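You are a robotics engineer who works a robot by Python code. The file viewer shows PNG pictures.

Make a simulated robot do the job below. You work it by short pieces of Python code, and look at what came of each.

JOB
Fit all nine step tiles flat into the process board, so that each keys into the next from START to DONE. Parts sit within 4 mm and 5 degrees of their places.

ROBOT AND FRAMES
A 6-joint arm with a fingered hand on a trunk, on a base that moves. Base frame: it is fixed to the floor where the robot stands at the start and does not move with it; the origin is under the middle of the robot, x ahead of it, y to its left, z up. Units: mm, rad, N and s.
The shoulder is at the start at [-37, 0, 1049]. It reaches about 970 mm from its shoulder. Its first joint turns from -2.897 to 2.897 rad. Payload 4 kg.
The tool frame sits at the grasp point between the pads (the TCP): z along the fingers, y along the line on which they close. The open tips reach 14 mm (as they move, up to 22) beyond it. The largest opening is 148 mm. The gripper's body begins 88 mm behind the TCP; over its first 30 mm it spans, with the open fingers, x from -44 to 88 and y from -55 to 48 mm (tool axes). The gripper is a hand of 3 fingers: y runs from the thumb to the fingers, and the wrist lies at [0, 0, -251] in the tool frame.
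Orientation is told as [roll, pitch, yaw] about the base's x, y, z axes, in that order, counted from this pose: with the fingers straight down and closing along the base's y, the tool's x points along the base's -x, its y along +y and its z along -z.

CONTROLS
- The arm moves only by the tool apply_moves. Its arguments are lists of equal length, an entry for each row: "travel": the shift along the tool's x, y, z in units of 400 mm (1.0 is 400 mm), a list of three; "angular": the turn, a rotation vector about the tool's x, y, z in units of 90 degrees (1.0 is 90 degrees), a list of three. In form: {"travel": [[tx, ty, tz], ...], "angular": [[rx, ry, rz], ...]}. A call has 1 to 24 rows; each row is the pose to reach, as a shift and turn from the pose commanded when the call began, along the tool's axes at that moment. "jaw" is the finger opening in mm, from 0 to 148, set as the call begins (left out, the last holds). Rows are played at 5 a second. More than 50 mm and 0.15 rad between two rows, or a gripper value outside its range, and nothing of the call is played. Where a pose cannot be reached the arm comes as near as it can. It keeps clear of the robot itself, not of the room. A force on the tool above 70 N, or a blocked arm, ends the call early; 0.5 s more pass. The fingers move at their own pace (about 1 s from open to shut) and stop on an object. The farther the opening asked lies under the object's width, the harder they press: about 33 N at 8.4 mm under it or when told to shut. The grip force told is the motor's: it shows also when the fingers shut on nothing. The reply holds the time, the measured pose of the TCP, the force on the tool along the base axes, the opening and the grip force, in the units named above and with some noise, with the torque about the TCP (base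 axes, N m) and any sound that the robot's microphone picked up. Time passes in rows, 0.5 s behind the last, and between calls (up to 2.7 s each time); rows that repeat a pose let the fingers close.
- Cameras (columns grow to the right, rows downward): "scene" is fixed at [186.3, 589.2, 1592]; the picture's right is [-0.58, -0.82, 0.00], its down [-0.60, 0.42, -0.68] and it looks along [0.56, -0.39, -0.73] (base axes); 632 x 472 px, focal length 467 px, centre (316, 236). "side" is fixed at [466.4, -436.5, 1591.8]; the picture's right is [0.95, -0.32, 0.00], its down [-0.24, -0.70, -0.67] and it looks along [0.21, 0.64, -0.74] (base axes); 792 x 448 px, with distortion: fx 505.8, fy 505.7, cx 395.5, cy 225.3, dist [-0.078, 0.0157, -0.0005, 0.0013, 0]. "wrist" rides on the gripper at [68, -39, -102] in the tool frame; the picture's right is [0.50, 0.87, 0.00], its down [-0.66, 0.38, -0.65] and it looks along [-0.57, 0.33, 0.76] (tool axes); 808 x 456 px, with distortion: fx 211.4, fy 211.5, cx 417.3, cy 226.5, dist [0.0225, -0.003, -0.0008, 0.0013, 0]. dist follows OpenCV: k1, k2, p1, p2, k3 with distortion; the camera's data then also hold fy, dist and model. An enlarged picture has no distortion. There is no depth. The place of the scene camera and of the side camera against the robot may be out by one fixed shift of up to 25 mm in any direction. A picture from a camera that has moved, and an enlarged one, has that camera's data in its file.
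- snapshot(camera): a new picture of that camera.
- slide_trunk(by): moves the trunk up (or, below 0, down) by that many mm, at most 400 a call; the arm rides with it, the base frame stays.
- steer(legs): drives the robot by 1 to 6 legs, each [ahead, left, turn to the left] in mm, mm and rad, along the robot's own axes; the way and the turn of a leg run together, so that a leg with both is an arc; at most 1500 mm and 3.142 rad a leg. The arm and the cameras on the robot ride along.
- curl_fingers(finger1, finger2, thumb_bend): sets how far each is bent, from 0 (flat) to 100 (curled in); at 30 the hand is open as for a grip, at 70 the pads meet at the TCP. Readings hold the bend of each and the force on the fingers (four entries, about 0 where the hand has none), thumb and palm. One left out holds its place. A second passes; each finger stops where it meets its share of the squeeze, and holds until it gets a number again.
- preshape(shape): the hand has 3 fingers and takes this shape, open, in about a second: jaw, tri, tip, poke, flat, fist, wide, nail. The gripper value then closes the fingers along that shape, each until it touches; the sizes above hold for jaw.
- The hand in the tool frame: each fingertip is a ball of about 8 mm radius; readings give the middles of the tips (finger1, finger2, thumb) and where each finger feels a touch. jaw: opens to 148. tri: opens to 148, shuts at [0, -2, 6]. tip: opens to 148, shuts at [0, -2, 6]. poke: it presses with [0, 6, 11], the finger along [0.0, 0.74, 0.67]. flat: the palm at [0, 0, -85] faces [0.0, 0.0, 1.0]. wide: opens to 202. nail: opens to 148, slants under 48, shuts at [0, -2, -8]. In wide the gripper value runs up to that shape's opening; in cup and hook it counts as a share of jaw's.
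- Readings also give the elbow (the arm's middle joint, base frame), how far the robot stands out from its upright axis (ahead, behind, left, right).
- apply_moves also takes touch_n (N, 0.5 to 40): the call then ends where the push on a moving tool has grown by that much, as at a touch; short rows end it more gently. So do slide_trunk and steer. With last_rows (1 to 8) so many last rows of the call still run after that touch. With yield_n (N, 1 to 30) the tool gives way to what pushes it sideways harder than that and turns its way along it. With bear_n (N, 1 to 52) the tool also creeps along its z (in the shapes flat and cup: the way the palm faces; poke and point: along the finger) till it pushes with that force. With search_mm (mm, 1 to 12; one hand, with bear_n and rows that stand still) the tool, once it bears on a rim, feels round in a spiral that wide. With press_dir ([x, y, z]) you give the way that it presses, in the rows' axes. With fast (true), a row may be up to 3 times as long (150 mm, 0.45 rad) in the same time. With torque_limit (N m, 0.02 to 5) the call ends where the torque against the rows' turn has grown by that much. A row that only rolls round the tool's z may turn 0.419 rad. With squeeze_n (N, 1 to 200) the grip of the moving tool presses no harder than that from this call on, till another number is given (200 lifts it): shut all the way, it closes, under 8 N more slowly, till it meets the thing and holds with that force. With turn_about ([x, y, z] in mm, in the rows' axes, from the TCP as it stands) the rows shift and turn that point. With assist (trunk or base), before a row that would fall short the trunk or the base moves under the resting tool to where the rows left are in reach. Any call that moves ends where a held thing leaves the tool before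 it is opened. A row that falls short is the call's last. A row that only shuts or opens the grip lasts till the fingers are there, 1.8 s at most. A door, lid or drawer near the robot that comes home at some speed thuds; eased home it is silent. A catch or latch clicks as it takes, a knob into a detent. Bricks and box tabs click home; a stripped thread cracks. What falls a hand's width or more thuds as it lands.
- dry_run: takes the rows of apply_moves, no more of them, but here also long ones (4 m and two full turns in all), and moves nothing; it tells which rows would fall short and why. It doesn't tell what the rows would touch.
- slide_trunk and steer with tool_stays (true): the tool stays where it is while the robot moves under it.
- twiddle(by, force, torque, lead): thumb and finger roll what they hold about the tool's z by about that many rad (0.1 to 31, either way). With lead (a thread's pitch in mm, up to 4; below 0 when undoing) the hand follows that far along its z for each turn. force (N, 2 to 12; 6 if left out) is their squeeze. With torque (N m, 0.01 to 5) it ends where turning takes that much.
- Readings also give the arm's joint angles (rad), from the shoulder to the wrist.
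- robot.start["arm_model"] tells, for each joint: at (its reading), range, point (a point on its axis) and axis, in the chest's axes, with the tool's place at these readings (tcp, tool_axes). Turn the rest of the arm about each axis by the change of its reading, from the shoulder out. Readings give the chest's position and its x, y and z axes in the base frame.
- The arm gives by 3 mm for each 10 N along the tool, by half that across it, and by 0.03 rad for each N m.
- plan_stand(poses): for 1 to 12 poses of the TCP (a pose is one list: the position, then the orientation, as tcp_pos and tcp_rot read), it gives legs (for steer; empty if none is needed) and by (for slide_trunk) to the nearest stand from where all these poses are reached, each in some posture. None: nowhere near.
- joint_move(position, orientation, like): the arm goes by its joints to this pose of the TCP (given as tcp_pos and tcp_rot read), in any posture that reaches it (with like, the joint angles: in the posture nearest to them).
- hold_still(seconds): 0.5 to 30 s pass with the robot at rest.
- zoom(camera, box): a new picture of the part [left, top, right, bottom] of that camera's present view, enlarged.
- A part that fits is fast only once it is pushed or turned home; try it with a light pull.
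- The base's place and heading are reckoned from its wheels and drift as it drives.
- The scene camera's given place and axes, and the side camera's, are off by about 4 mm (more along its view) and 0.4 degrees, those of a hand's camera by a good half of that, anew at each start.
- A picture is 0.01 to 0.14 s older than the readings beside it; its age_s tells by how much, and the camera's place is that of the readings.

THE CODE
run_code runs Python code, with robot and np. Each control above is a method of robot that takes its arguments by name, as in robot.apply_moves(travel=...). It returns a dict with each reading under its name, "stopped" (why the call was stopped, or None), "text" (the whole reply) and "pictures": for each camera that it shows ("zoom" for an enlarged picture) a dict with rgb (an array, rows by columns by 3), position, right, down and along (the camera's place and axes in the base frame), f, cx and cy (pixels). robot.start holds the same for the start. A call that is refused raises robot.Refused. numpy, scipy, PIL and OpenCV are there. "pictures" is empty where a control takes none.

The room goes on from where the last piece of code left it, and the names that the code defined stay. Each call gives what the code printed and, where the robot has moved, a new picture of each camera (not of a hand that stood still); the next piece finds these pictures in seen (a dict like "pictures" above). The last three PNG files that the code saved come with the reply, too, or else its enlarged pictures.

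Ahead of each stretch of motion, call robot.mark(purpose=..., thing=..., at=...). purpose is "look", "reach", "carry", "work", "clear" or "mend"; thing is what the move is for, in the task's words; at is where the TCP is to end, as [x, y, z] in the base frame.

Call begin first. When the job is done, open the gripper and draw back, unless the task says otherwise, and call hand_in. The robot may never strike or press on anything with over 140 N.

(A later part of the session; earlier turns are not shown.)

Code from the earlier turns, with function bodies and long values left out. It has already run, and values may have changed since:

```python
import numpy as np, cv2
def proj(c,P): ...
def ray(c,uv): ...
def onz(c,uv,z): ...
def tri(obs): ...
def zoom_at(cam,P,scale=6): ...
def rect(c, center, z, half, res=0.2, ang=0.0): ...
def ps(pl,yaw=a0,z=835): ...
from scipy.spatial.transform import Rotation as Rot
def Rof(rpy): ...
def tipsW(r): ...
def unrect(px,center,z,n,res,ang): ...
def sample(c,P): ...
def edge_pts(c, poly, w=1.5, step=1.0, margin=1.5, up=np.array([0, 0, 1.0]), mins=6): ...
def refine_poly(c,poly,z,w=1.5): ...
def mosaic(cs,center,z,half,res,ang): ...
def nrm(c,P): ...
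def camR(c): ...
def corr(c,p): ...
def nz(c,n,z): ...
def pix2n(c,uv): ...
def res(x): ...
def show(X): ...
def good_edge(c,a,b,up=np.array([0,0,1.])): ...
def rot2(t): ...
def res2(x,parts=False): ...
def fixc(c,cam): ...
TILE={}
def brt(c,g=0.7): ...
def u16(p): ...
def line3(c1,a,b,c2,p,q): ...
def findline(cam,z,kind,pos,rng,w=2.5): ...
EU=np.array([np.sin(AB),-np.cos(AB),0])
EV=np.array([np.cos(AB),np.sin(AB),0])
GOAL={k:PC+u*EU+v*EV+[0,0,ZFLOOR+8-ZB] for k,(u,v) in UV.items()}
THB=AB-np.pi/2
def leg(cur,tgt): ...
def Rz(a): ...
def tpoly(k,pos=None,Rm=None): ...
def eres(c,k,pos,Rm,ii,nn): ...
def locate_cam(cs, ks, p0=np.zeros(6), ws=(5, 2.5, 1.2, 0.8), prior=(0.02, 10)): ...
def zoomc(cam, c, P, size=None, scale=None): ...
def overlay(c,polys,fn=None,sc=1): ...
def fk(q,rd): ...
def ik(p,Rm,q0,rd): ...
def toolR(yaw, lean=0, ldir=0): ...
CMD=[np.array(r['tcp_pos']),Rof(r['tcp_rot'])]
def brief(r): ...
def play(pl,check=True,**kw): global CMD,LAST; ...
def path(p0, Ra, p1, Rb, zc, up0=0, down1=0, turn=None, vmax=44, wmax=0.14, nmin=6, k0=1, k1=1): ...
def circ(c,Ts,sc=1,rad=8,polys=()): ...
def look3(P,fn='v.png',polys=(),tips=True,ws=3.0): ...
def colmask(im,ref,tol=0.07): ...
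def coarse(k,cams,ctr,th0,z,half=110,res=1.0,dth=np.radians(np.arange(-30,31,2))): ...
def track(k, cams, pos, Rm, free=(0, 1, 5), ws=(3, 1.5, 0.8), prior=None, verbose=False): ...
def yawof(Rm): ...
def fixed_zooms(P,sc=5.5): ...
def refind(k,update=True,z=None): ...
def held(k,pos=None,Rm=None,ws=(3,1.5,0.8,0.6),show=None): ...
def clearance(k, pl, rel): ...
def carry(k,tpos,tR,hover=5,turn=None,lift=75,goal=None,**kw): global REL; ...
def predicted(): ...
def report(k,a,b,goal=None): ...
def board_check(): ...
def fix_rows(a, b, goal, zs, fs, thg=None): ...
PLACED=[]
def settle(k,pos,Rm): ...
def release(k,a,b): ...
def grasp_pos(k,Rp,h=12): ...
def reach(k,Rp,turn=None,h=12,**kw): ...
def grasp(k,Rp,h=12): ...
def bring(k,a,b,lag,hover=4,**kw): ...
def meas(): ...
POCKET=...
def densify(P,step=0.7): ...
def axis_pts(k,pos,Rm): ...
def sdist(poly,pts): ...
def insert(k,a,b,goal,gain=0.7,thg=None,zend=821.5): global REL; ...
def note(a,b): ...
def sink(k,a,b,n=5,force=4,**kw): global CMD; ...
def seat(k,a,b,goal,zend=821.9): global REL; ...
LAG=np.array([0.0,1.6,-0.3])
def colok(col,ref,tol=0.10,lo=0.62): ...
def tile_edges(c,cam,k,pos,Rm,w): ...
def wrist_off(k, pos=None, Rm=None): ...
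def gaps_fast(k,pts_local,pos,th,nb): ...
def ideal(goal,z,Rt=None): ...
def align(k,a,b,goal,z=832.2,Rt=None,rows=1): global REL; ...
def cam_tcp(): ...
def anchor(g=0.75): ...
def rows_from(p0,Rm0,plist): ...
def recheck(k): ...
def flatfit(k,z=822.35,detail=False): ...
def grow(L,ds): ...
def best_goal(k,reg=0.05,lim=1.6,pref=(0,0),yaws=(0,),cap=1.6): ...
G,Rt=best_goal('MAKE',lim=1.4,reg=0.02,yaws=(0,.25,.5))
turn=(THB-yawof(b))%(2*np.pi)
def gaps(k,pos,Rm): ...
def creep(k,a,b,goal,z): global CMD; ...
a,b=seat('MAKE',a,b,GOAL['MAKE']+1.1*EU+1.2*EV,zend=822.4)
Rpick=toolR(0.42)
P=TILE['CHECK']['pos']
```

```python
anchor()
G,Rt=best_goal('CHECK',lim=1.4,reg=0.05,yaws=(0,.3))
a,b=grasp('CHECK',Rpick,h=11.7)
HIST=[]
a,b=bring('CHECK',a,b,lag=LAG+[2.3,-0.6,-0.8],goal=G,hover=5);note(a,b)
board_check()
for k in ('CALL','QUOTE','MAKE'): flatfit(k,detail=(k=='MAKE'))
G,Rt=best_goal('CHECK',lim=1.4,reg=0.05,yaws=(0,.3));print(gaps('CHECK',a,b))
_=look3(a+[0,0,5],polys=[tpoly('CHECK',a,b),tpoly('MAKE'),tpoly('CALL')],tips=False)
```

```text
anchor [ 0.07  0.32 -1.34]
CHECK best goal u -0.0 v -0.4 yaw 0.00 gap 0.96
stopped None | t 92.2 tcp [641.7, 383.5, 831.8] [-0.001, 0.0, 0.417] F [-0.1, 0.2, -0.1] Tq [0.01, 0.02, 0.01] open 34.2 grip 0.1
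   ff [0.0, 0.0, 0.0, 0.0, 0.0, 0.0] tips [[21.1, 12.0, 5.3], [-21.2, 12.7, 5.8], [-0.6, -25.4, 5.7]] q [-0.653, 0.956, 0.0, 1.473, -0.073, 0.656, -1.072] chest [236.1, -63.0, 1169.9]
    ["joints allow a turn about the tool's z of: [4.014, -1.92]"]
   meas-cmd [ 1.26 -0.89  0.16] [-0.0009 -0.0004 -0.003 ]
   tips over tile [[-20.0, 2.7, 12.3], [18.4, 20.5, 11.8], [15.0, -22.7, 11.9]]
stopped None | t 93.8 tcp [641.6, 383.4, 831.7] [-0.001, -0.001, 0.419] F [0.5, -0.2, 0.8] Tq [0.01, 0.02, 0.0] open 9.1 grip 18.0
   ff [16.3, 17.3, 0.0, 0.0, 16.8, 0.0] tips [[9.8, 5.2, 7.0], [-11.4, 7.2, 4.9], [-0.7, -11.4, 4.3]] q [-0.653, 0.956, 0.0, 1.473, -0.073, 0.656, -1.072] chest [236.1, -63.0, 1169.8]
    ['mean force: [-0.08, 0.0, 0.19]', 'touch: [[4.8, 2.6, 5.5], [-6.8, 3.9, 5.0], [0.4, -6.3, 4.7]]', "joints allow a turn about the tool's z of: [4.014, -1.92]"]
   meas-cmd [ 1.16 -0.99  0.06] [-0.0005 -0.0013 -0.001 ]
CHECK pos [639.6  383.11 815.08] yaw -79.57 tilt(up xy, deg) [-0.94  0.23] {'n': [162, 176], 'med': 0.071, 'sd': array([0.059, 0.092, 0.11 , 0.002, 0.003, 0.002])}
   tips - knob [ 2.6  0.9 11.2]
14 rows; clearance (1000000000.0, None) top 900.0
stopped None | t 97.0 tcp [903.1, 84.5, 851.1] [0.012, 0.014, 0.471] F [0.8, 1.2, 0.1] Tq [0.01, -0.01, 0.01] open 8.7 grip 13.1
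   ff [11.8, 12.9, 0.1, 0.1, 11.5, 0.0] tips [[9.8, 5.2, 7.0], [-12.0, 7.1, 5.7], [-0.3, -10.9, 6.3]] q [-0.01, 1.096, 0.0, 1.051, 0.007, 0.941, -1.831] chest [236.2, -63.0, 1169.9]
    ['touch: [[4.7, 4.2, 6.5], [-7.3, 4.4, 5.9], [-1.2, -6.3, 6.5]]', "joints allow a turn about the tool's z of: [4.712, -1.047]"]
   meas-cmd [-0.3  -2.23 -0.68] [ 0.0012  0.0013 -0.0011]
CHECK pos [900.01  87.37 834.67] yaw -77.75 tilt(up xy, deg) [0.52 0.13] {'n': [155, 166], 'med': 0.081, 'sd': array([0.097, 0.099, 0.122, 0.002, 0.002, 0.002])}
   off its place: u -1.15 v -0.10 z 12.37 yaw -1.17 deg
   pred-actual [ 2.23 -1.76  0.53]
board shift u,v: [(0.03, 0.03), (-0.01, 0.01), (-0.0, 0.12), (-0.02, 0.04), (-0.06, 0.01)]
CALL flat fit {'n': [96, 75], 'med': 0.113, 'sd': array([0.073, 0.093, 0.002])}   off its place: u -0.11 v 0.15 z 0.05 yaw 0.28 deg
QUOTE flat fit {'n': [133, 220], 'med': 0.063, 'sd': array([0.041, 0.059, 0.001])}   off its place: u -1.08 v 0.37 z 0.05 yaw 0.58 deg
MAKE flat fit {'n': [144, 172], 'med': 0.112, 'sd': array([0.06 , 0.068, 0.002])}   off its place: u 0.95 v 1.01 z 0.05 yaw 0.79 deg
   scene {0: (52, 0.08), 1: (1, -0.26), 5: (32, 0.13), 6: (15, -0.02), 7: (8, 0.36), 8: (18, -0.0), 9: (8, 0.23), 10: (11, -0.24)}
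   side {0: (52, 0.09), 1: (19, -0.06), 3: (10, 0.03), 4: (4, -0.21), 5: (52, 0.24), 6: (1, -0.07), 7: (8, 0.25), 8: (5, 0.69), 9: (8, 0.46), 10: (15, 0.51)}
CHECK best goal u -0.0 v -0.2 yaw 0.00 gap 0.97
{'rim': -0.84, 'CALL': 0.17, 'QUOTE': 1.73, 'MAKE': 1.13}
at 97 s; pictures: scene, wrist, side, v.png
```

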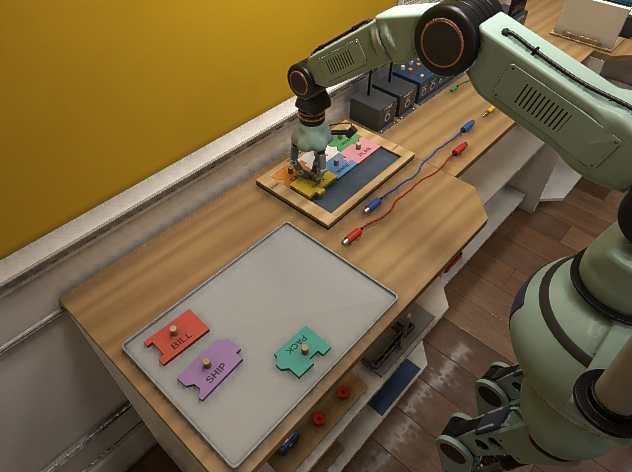

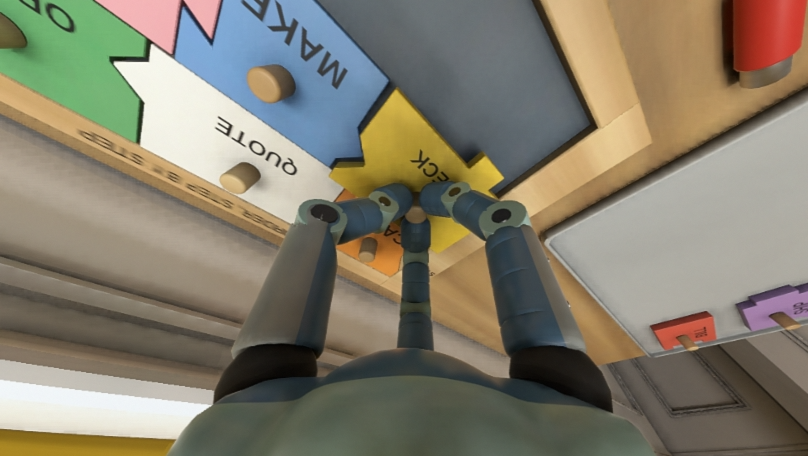

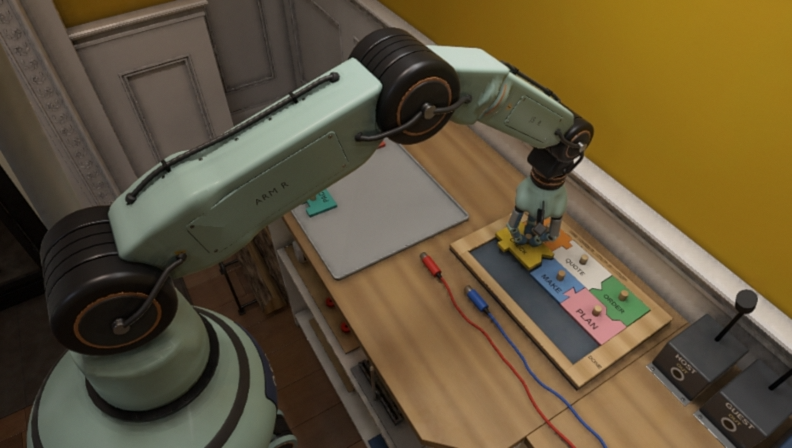

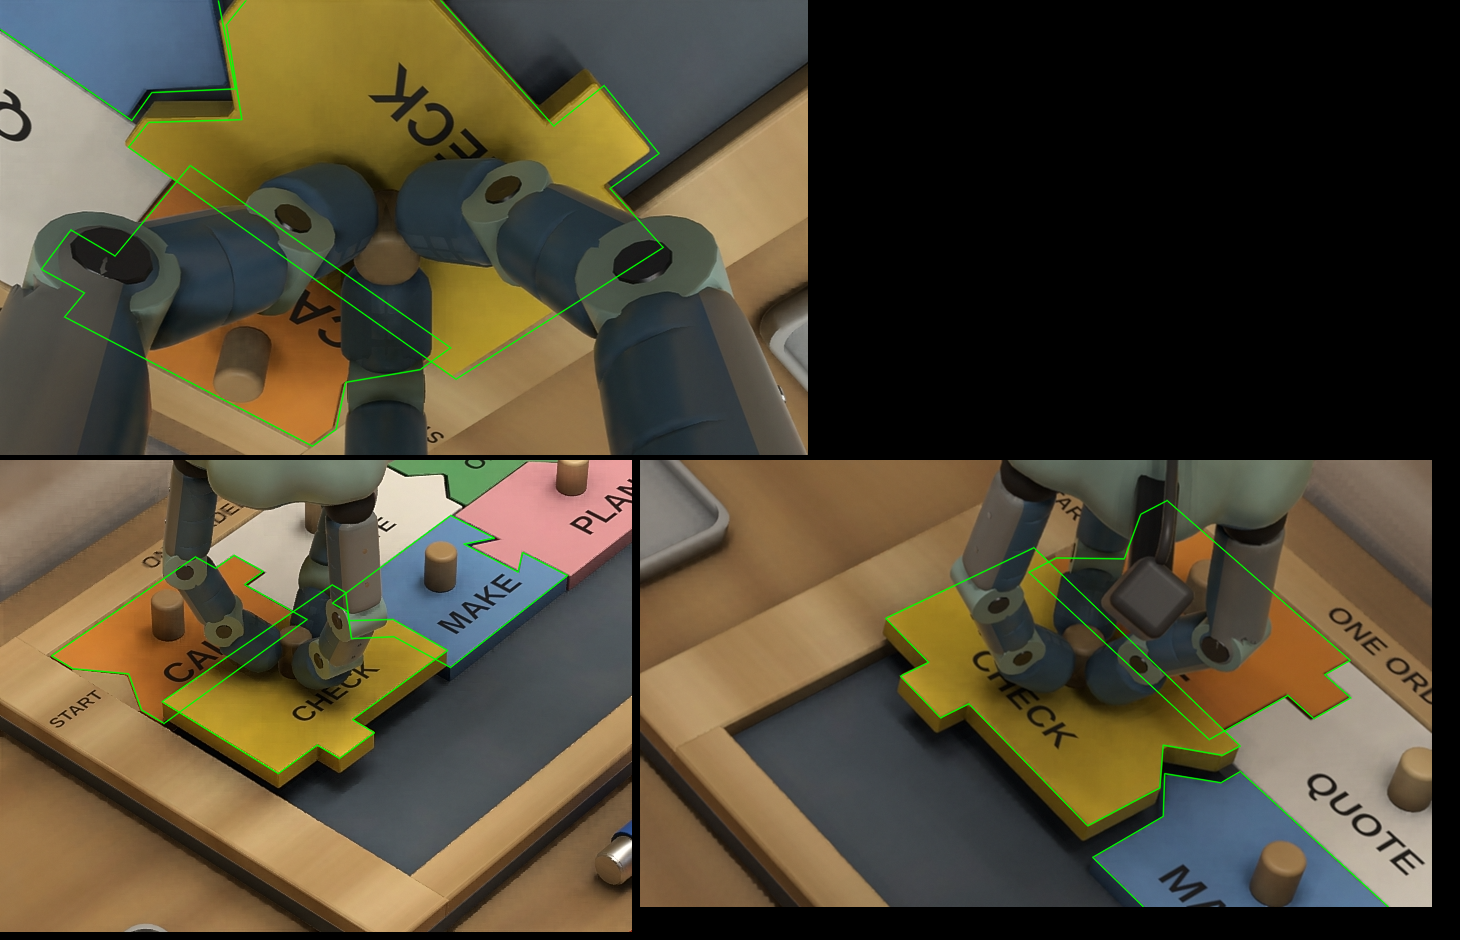

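```python
def fit(k,a,b,G,Rt,thr=0.4):
    e=np.degrees(Rot.from_matrix(Rt@b.T).as_rotvec())
    if abs(e[2])>0.3 or np.hypot(*e[:2])>1.0:
        a,b=align(k,a,b,G,z=min(833.6,a[2]-0.5),Rt=Rt,rows=1)
    if min(gaps(k,a,b).values())<thr+0.1 or a[2]>834.2:
        low=a[2]-tpoly(k,a,b)[:,2].min()
        a,b=creep(k,a,b,G,min(a[2]-0.3,max(831.3+low,a[2]-6)))
    if min(gaps(k,a,b).values())>thr:
        n=5 if a[2]<832.3 else 6
        a,b=sink(k,a,b,n=n,force=float(np.clip((a[2]-822.0)/(0.4*n)+0.2,3,6)))
    return a,b
Rt=Rz(THB+np.radians(0.1))
a,b=fit('CHECK',a,b,G+0.1*EU,Rt)
_=look3(a+[0,0,5],polys=[tpoly('CHECK',a,b),tpoly('MAKE'),tpoly('CALL')],tips=False)
```

```text
stopped None | t 97.6 tcp [904.7, 83.3, 852.1] [0.005, 0.004, 0.489] F [0.1, -0.1, -1.3] Tq [0.02, -0.02, 0.0] open 8.7 grip 12.6
   ff [11.7, 12.9, 0.0, 0.0, 11.5, 0.1] tips [[9.8, 5.2, 7.0], [-12.0, 7.1, 5.7], [-0.3, -10.9, 6.3]] q [-0.009, 1.087, 0.0, 1.072, 0.005, 0.916, -1.85] chest [236.0, -63.1, 1169.8]
    ['touch: [[5.0, 2.8, 6.0], [-6.6, 3.7, 5.8], [-1.0, -5.5, 6.3]]', "joints allow a turn about the tool's z of: [4.712, -1.047]"]
   meas-cmd [ 1.27 -2.16  1.38] [-0.0034 -0.0015 -0.0036]
CHECK pos [900.67  86.09 833.86] yaw -76.81 tilt(up xy, deg) [-0.2   0.05] {'n': [154, 164], 'med': 0.077, 'sd': array([0.095, 0.094, 0.119, 0.002, 0.002, 0.002])}
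   off its place: u 0.25 v 0.24 z 11.56 yaw -0.22 deg
   gaps {'rim': 1.19, 'CALL': 0.55, 'QUOTE': 0.64, 'MAKE': 1.11}
stopped None | t 99.2 tcp [903.8, 83.8, 838.7] [0.005, 0.004, 0.489] F [0.7, -0.3, -0.4] Tq [-0.01, 0.01, 0.01] open 8.7 grip 12.3
   ff [11.7, 13.0, 0.0, 0.0, 11.6, 0.0] tips [[9.8, 5.2, 7.0], [-12.0, 7.1, 5.7], [-0.3, -10.9, 6.3]] q [-0.009, 1.11, 0.0, 1.063, 0.005, 0.902, -1.85] chest [236.1, -63.0, 1169.9]
    ['mean force: [0.13, 0.15, -0.48]', 'touch: [[4.8, 3.6, 5.9], [-6.9, 4.6, 6.3], [-0.9, -6.5, 6.0]]', "joints allow a turn about the tool's z of: [4.712, -1.047]"]
   meas-cmd [  0.37  -1.66 -12.02] [-0.0034 -0.0015 -0.0036]
CHECK pos [900.58  86.08 822.44] yaw -76.81 tilt(up xy, deg) [-0.33  0.13] {'n': [154, 159], 'med': 0.076, 'sd': array([0.101, 0.103, 0.129, 0.002, 0.002, 0.002])}
   off its place: u 0.23 v 0.15 z 0.14 yaw -0.22 deg
   gaps {'rim': 1.19, 'CALL': 0.63, 'QUOTE': 0.72, 'MAKE': 1.06}
at 99 s; pictures: scene, wrist, side, v.png
```

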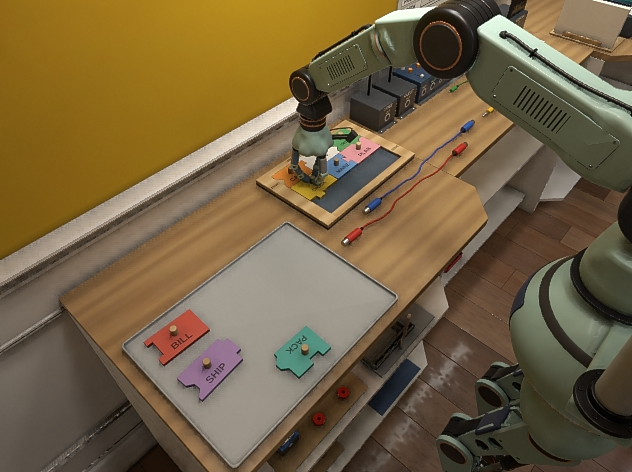

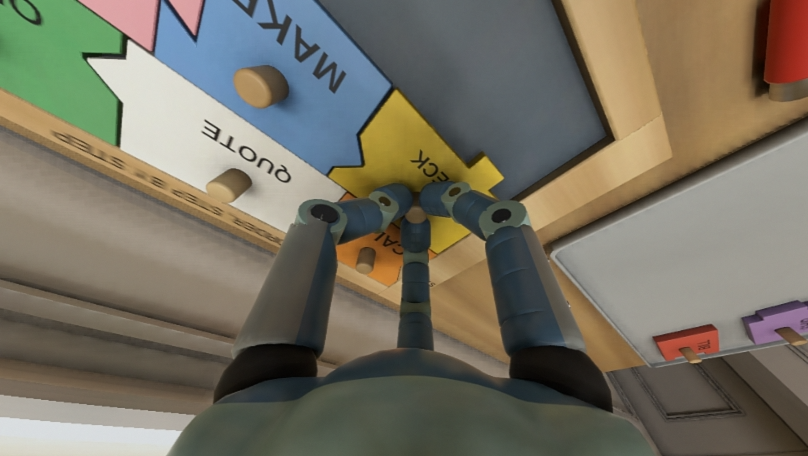

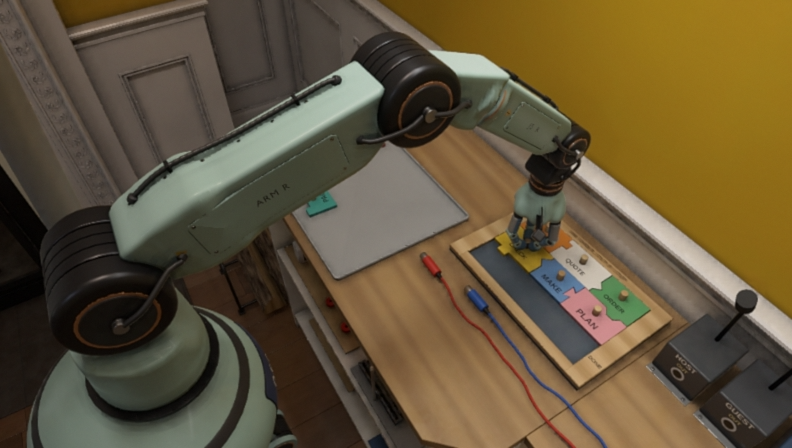

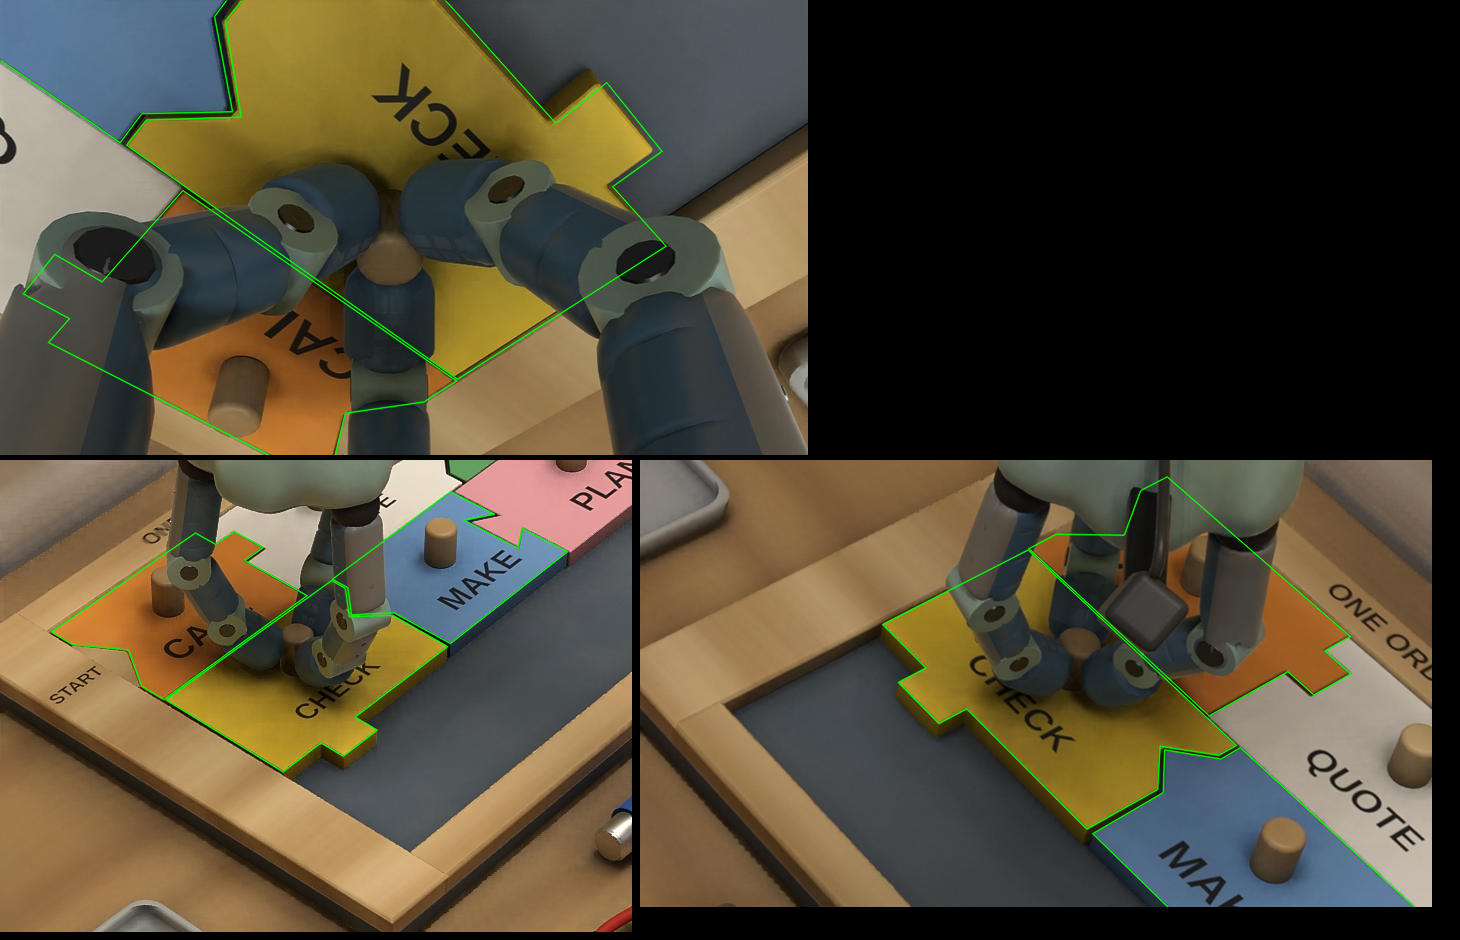

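```python
a,b=seat('CHECK',a,b,GOAL['CHECK']+0.3*EU+1.3*EV,zend=822.4)
assert a[2]<823
release('CHECK',a,b);qa,qb=a,b;anchor()
assert recheck('PACK')
OFFP=np.array([1.8,-0.3,0])
Rpick=toolR(0.8)
r=reach('PACK',Rpick,h=11.7)
for k in PLACED: flatfit(k)
ok=recheck('PACK');wrist_off('PACK')
P=TILE['PACK']['pos'];_=look3(P+[0,0,15],polys=[tpoly('PACK')])
```

```text
stopped None | t 99.9 tcp [905.6, 83.4, 838.9] [0.005, 0.004, 0.489] F [-0.1, -0.1, -0.9] Tq [0.0, 0.01, -0.01] open 8.8 grip 12.0
   ff [11.9, 12.5, 0.0, 0.0, 10.9, 0.0] tips [[9.7, 5.6, 5.5], [-12.0, 7.1, 5.7], [-0.3, -10.9, 6.3]] q [-0.009, 1.114, 0.0, 1.054, 0.005, 0.908, -1.85] chest [236.1, -63.0, 1169.8]
    ['touch: [[5.2, 2.9, 5.7], [-7.3, 3.7, 5.5], [-0.6, -5.9, 6.0]]', "joints allow a turn about the tool's z of: [4.712, -1.047]"]
   meas-cmd [ 1.04 -2.26 -0.36] [-0.0034 -0.0015 -0.0036]
CHECK pos [901.64  86.16 822.38] yaw -76.62 tilt(up xy, deg) [-0.17  0.17] {'n': [153, 159], 'med': 0.075, 'sd': array([0.092, 0.088, 0.112, 0.002, 0.002, 0.002])}
   off its place: u 0.41 v 1.20 z 0.08 yaw -0.03 deg
stopped None | t 102.3 tcp [904.7, 82.7, 859.6] [0.005, 0.004, 0.489] F [-0.2, 0.2, 0.1] Tq [-0.01, -0.02, -0.01] open 36.2 grip 0.1
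   ff [0.0, 0.1, 0.0, 0.0, 0.1, 0.0] tips [[22.3, 12.9, 6.3], [-23.3, 13.4, 5.9], [0.0, -25.6, 5.5]] q [-0.009, 1.073, 0.0, 1.07, 0.005, 0.932, -1.85] chest [236.0, -63.0, 1169.9]
    ["joints allow a turn about the tool's z of: [4.712, -1.047]"]
   meas-cmd [ 0.14 -2.96 -1.66] [-0.0034 -0.0015 -0.0036]
   anchor [ 0.11 -0.01 -0.71]
PACK recheck [-0.04 -0.04  0.  ] -0.02 {'n': [200, 97], 'med': 0.033, 'sd': array([0.041, 0.048, 0.001])} OK
15 rows, top 891.0
stopped None | t 105.8 tcp [534.7, 357.5, 852.9] [0.0, 0.001, 0.802] F [0.5, 0.2, 0.0] Tq [-0.02, -0.01, -0.02] open 36.2 grip 0.0
   ff [0.1, 0.0, 0.0, 0.1, 0.0, 0.0] tips [[22.3, 12.9, 6.3], [-23.3, 13.4, 5.9], [0.0, -25.6, 5.5]] q [-0.785, 0.775, 0.0, 1.836, -0.112, 0.483, -1.285] chest [236.1, -63.1, 1169.9]
    ["joints allow a turn about the tool's z of: [4.189, -1.745]"]
   meas-cmd [ 1.67 -1.96 -1.04] [-0.0007  0.0007  0.002 ]
CALL flat fit {'n': [183, 194], 'med': 0.037, 'sd': array([0.034, 0.066, 0.001])}   off its place: u -0.12 v 0.23 z 0.05 yaw 0.14 deg
QUOTE flat fit {'n': [151, 232], 'med': 0.035, 'sd': array([0.034, 0.052, 0.001])}   off its place: u -1.03 v 0.78 z 0.05 yaw 0.12 deg
ORDER flat fit {'n': [42, 134], 'med': 0.197, 'sd': array([0.08 , 0.159, 0.002])}   off its place: u -1.47 v 0.27 z 0.05 yaw 1.00 deg
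PLAN flat fit {'n': [196], 'med': 0.053, 'sd': array([0.056, 0.064, 0.002])}   off its place: u 0.81 v 0.47 z 0.05 yaw 0.28 deg
MAKE flat fit {'n': [167], 'med': 0.085, 'sd': array([0.074, 0.082, 0.003])}   off its place: u 1.71 v 1.53 z 0.05 yaw 0.22 deg
CHECK flat fit {'n': [69, 229], 'med': 0.051, 'sd': array([0.042, 0.057, 0.001])}   off its place: u 0.27 v 1.28 z 0.05 yaw 0.11 deg
PACK recheck [-0.01 -0.04  0.  ] 0.03 {'n': [96, 94], 'med': 0.06, 'sd': array([0.058, 0.063, 0.002])} OK
   wrist says offset [ 1.3   0.54 -1.37] knob base in tool [-1.11  2.33 41.37] {'n': [57], 'med': 0.019, 'sd': array([0.241, 0.519, 0.639, 0.003])}
at 106 s; pictures: scene, wrist, side, v.png
```

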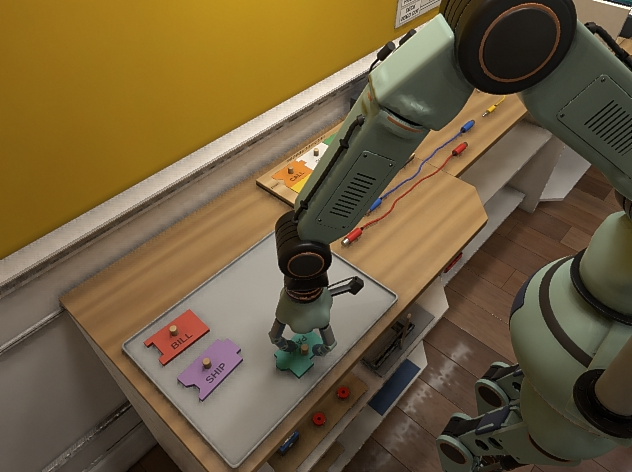

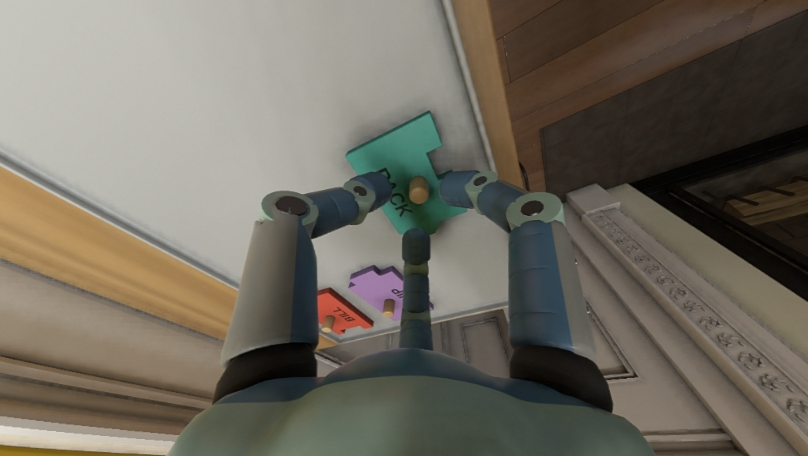

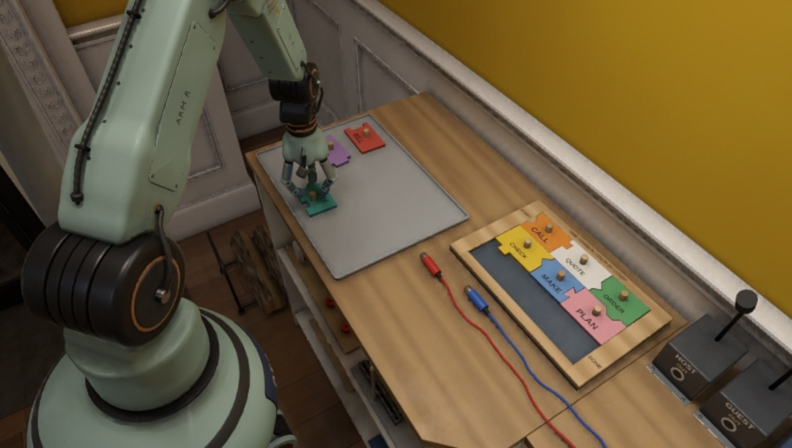

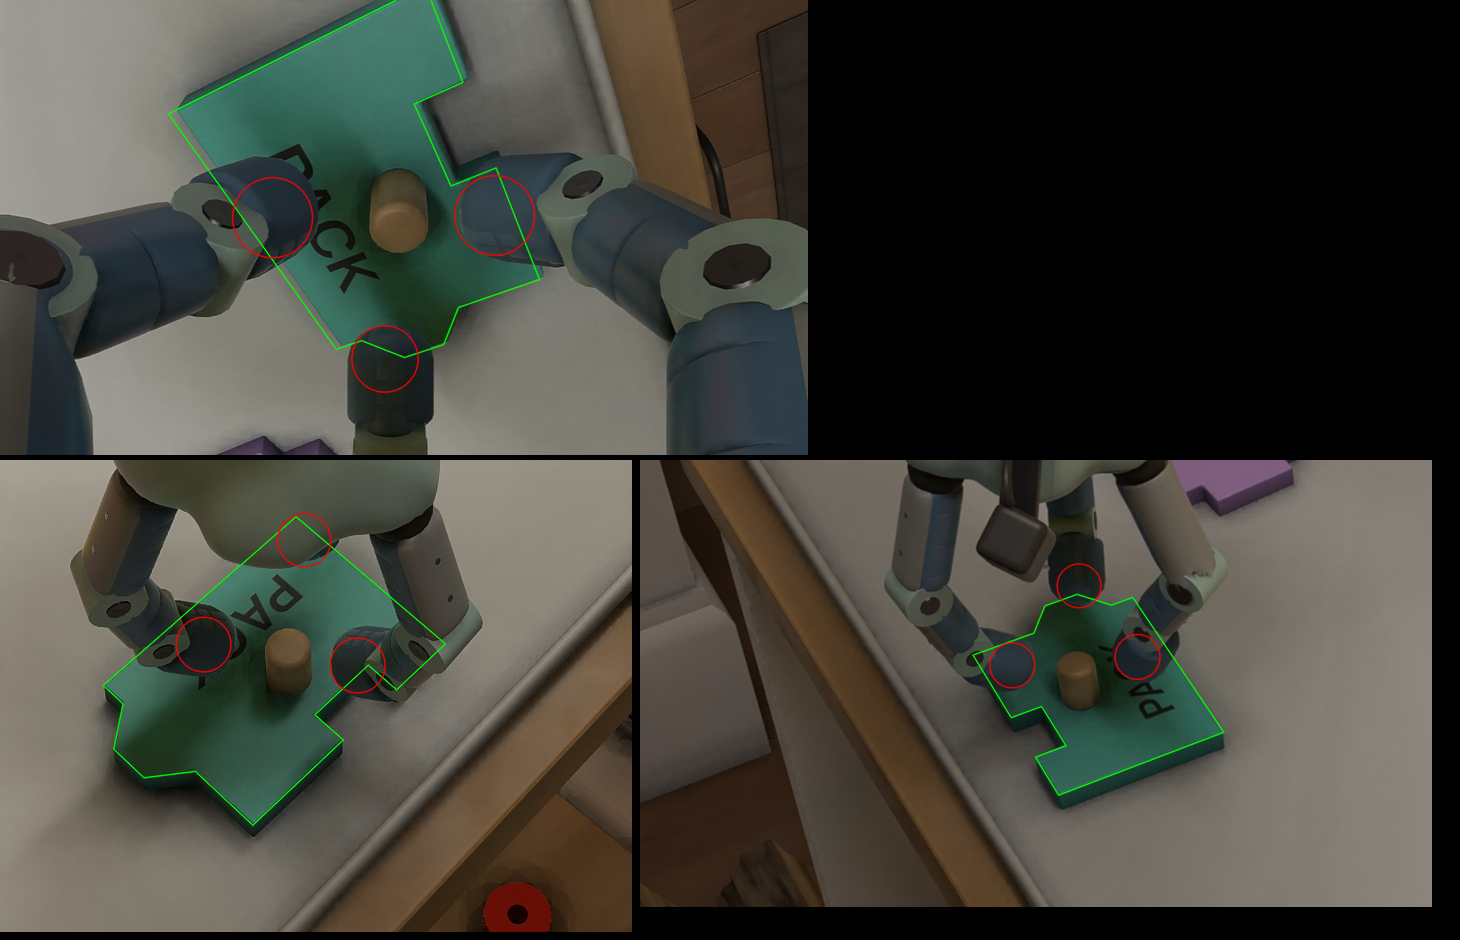

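```python
anchor()
OFFP=np.array([1.3,0,0])
G,Rt=best_goal('PACK',lim=1.4,reg=0.05)
a,b=grasp('PACK',Rpick,h=11.7)
turn=(THB-yawof(b))%(2*np.pi)-2*np.pi;print(np.degrees(turn))
HIST=[]
a,b=bring('PACK',a,b,lag=LAG+[1.8,-0.6,-0.5],goal=G,hover=5,turn=turn,wmax=0.2);note(a,b)
board_check()
flatfit('CHECK')
G,Rt=best_goal('PACK',lim=1.4,reg=0.05);print(gaps('PACK',a,b))
_=look3(a+[0,0,5],polys=[tpoly('PACK',a,b),tpoly('CHECK')],tips=False)
```

```text
anchor [ 0.32 -0.19  0.08]
PACK best goal u 0.6 v 0.2 yaw 0.00 gap 1.03
stopped None | t 106.9 tcp [532.1, 359.8, 832.1] [0.0, 0.001, 0.802] F [0.6, 0.2, -0.1] Tq [0.01, -0.01, -0.05] open 36.2 grip 0.1
   ff [0.0, 0.0, 0.1, 0.1, 0.1, 0.0] tips [[22.3, 12.9, 6.3], [-23.3, 13.4, 5.9], [0.0, -25.6, 5.5]] q [-0.789, 0.827, 0.0, 1.82, -0.119, 0.449, -1.274] chest [236.1, -63.0, 1169.9]
    ["joints allow a turn about the tool's z of: [4.189, -1.745]"]
   meas-cmd [-0.43 -1.51  0.46] [-0.0007  0.0007  0.002 ]
   tips over tile [[-23.5, -7.0, 11.6], [7.9, 26.2, 11.9], [19.7, -17.7, 12.4]]
stopped None | t 108.8 tcp [532.2, 359.8, 832.0] [0.0, 0.001, 0.802] F [-0.4, -0.5, -0.5] Tq [-0.02, -0.02, 0.0] open 10.2 grip 18.3
   ff [16.4, 16.5, 0.1, 0.0, 15.7, 0.0] tips [[9.8, 4.9, 5.0], [-10.6, 5.9, 5.5], [0.0, -11.3, 4.3]] q [-0.787, 0.827, 0.0, 1.82, -0.119, 0.449, -1.272] chest [236.1, -63.0, 1169.8]
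    ['mean force: [-0.22, -0.08, 0.0]', 'touch: [[5.3, 2.8, 4.4], [-6.9, 4.2, 4.9], [-1.5, -6.5, 5.0]]', "joints allow a turn about the tool's z of: [4.189, -1.745]"]
   meas-cmd [-0.33 -1.51  0.36] [-0.0007  0.0007  0.002 ]
PACK pos [531.04 359.2  815.43] yaw 101.7 tilt(up xy, deg) [0.33 0.48] {'n': [43, 105], 'med': 0.034, 'sd': array([0.07 , 0.139, 0.144, 0.003, 0.004, 0.002])}
   tips - knob [ 1.5  0.7 11.6]
-178.28279016947303
20 rows; clearance (1000000000.0, None) top 900.0
stopped None | t 113.2 tcp [840.2, 77.8, 852.6] [0.002, -0.014, -2.309] F [-1.2, -0.3, -0.4] Tq [0.0, -0.02, 0.01] open 10.3 grip 17.4
   ff [16.4, 16.7, 0.0, 0.1, 15.0, 0.0] tips [[9.8, 4.9, 5.0], [-10.6, 5.9, 5.5], [-0.2, -11.1, 5.0]] q [-0.028, 0.932, 0.0, 1.417, -0.017, 0.731, 0.986] chest [236.2, -63.0, 1169.8]
    ['touch: [[6.2, 3.0, 5.1], [-7.6, 3.3, 4.7], [-0.4, -5.8, 5.6]]', "joints allow a turn about the tool's z of: [1.92, -4.014]"]
   meas-cmd [ 0.52 -2.07  0.89] [-0.0032  0.0025  0.0026]
PACK pos [836.32  78.27 835.08] yaw -76.24 tilt(up xy, deg) [ 0.24 -0.01] {'n': [132, 142], 'med': 0.061, 'sd': array([0.079, 0.064, 0.09 , 0.002, 0.002, 0.002])}
   off its place: u 2.88 v 1.38 z 12.78 yaw 0.34 deg
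   pred-actual [0.07 1.28 0.42]
board shift u,v: [(0.03, 0.03), (-0.01, 0.01), (-0.0, 0.12), (-0.02, 0.04), (-0.06, 0.01)]
CHECK flat fit {'n': [117, 133], 'med': 0.047, 'sd': array([0.045, 0.076, 0.001])}   off its place: u 0.29 v 1.32 z 0.05 yaw 0.09 deg
PACK best goal u 0.6 v 0.2 yaw 0.00 gap 1.05
{'rim': 2.02, 'CHECK': -1.12}
at 113 s; pictures: scene, wrist, side, v.png
```

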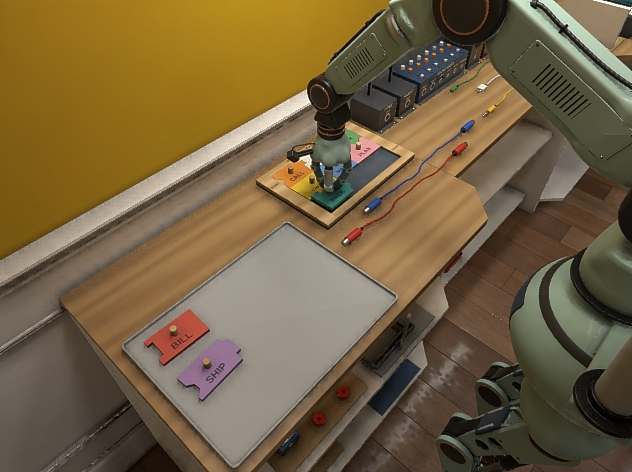

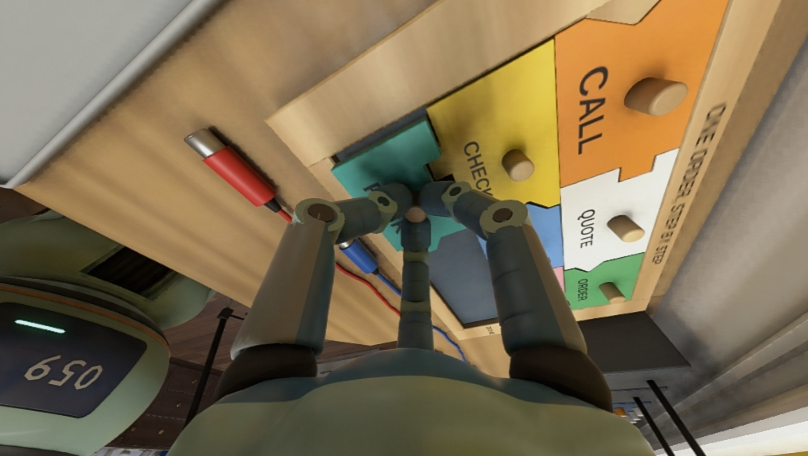

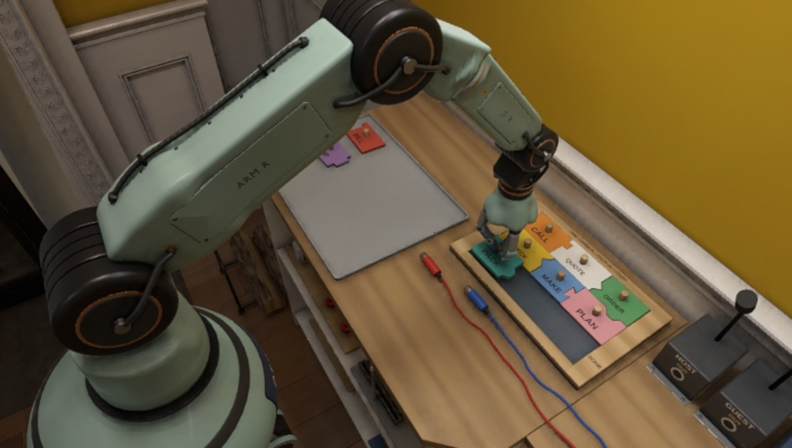

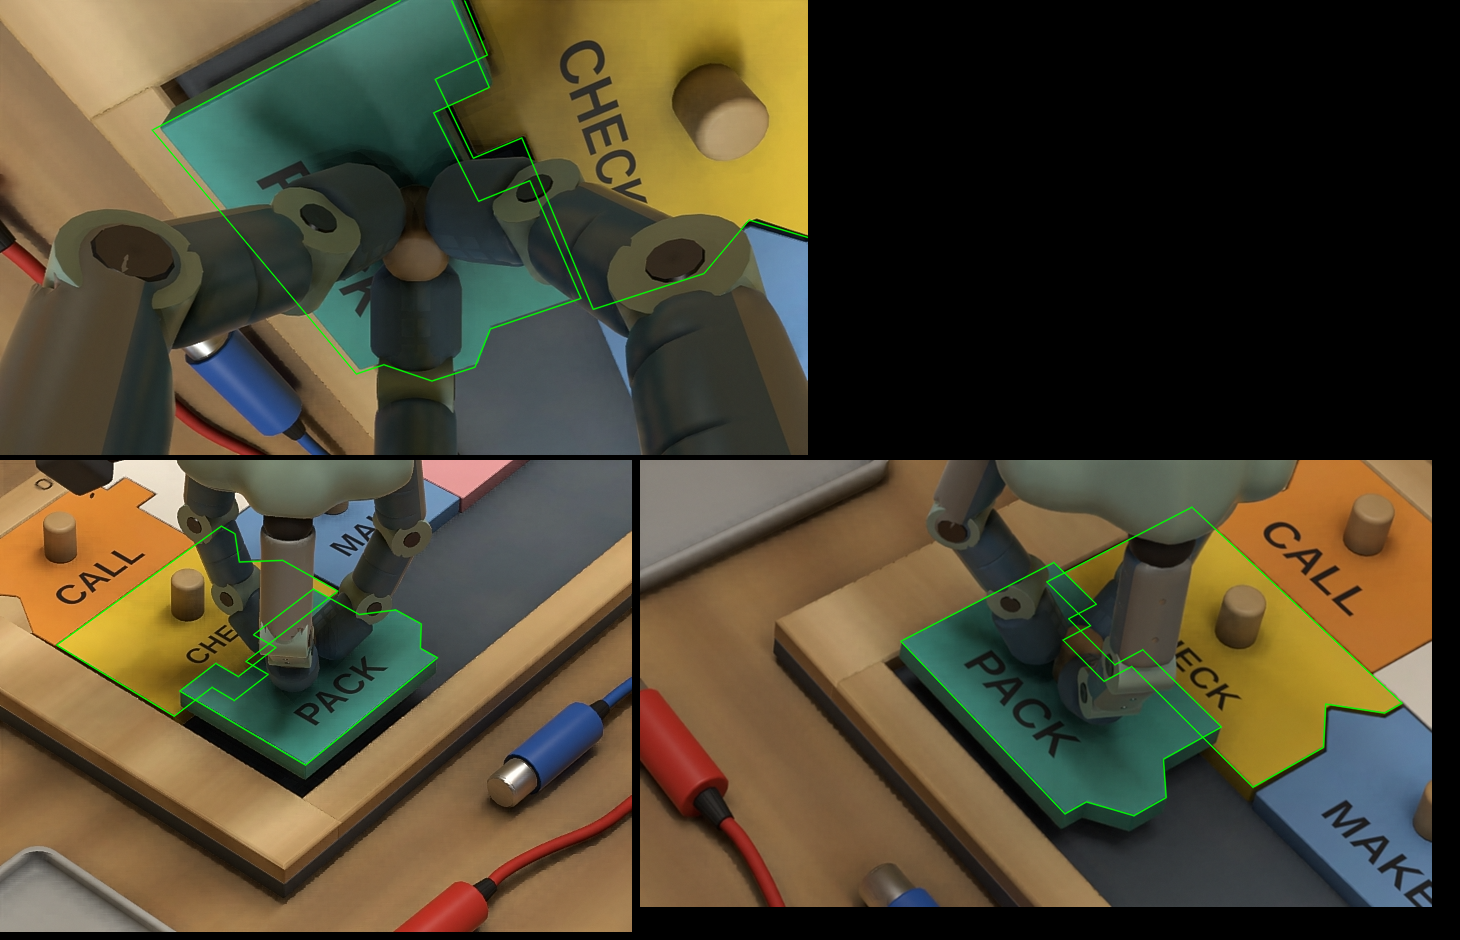

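```python
G=GOAL['PACK']+0.55*EU+0.55*EV;Rt=Rz(THB+np.radians(0.15))
a,b=fit('PACK',a,b,G,Rt)
if a[2]<824:
    a,b=seat('PACK',a,b,GOAL['PACK']-0.6*EU+0.6*EV,zend=822.4)
_=look3(a+[0,0,5],polys=[tpoly('PACK',a,b),tpoly('CHECK')],tips=False)
```

```text
stopped None | t 114.1 tcp [839.0, 80.3, 849.1] [0.003, -0.012, -2.307] F [0.5, -0.2, -0.2] Tq [0.01, 0.0, -0.03] open 10.3 grip 18.1
   ff [16.5, 16.7, 0.1, 0.1, 15.0, 0.0] tips [[9.8, 4.9, 5.0], [-10.6, 5.9, 5.5], [-0.2, -11.1, 5.0]] q [-0.033, 0.935, 0.0, 1.421, -0.017, 0.724, 0.99] chest [236.1, -63.0, 1169.9]
    ['mean force: [0.14, 0.3, -0.46]', 'touch: [[5.7, 2.8, 5.4], [-7.5, 4.2, 5.6], [-0.7, -5.9, 4.7]]', "joints allow a turn about the tool's z of: [1.92, -4.014]"]
   meas-cmd [-0.68  0.43 -2.61] [-0.0024  0.0004  0.0046]
PACK pos [835.04  80.67 832.07] yaw -76.12 tilt(up xy, deg) [ 0.13 -0.01] {'n': [131, 143], 'med': 0.051, 'sd': array([0.078, 0.064, 0.092, 0.002, 0.002, 0.002])}
   off its place: u 0.24 v 0.69 z 9.77 yaw 0.47 deg
   asked [-1.32  2.07 -3.63] got [-1.28  2.4  -3.01] rows 3 N 3.65 gaps {'rim': 0.91, 'CHECK': 0.64}
stopped None | t 115.5 tcp [840.5, 79.0, 837.9] [0.003, -0.014, -2.31] F [1.0, -1.0, -0.8] Tq [0.02, -0.01, -0.04] open 10.3 grip 18.6
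   ff [16.4, 17.7, 0.0, 0.0, 14.8, 0.0] tips [[9.9, 5.9, 4.8], [-10.6, 5.9, 5.5], [-0.2, -11.1, 5.0]] q [-0.031, 0.955, 0.0, 1.415, -0.017, 0.71, 0.99] chest [236.2, -63.0, 1169.8]
    ['mean force: [0.16, -0.14, -0.37]', 'touch: [[5.8, 4.1, 4.2], [-6.8, 3.7, 5.7], [-1.5, -5.5, 5.3]]', "joints allow a turn about the tool's z of: [1.92, -4.014]"]
   meas-cmd [  2.11  -3.27 -10.79] [-0.0038  0.0018  0.0016]
PACK pos [834.99  80.18 822.35] yaw -76.93 tilt(up xy, deg) [0.13 0.04] {'n': [122, 144], 'med': 0.064, 'sd': array([0.075, 0.059, 0.084, 0.002, 0.002, 0.002])}
   off its place: u 0.71 v 0.54 z 0.05 yaw -0.34 deg
   gaps {'rim': 1.19, 'CHECK': 0.78}
stopped None | t 116.1 tcp [839.1, 81.5, 838.4] [0.004, -0.014, -2.306] F [-0.1, -0.1, 0.0] Tq [-0.03, -0.01, 0.02] open 10.3 grip 17.8
   ff [16.6, 17.9, 0.0, 0.0, 14.6, 0.0] tips [[9.9, 5.9, 4.8], [-10.6, 5.9, 5.5], [-0.2, -11.1, 5.0]] q [-0.035, 0.955, 0.0, 1.415, -0.019, 0.71, 0.993] chest [236.1, -63.0, 1169.9]
    ['touch: [[5.1, 4.1, 5.2], [-6.7, 3.8, 5.1], [-0.7, -5.9, 5.6]]', "joints allow a turn about the tool's z of: [1.92, -4.014]"]
   meas-cmd [ 0.95 -2.06 -0.62] [-0.0045  0.001   0.0056]
PACK pos [835.1   81.77 822.02] yaw -76.83 tilt(up xy, deg) [-0.06  0.57] {'n': [116, 143], 'med': 0.079, 'sd': array([0.098, 0.089, 0.122, 0.003, 0.002, 0.002])}
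   off its place: u -0.81 v 1.01 z -0.28 yaw -0.24 deg
at 116 s; pictures: scene, wrist, side, v.png
```

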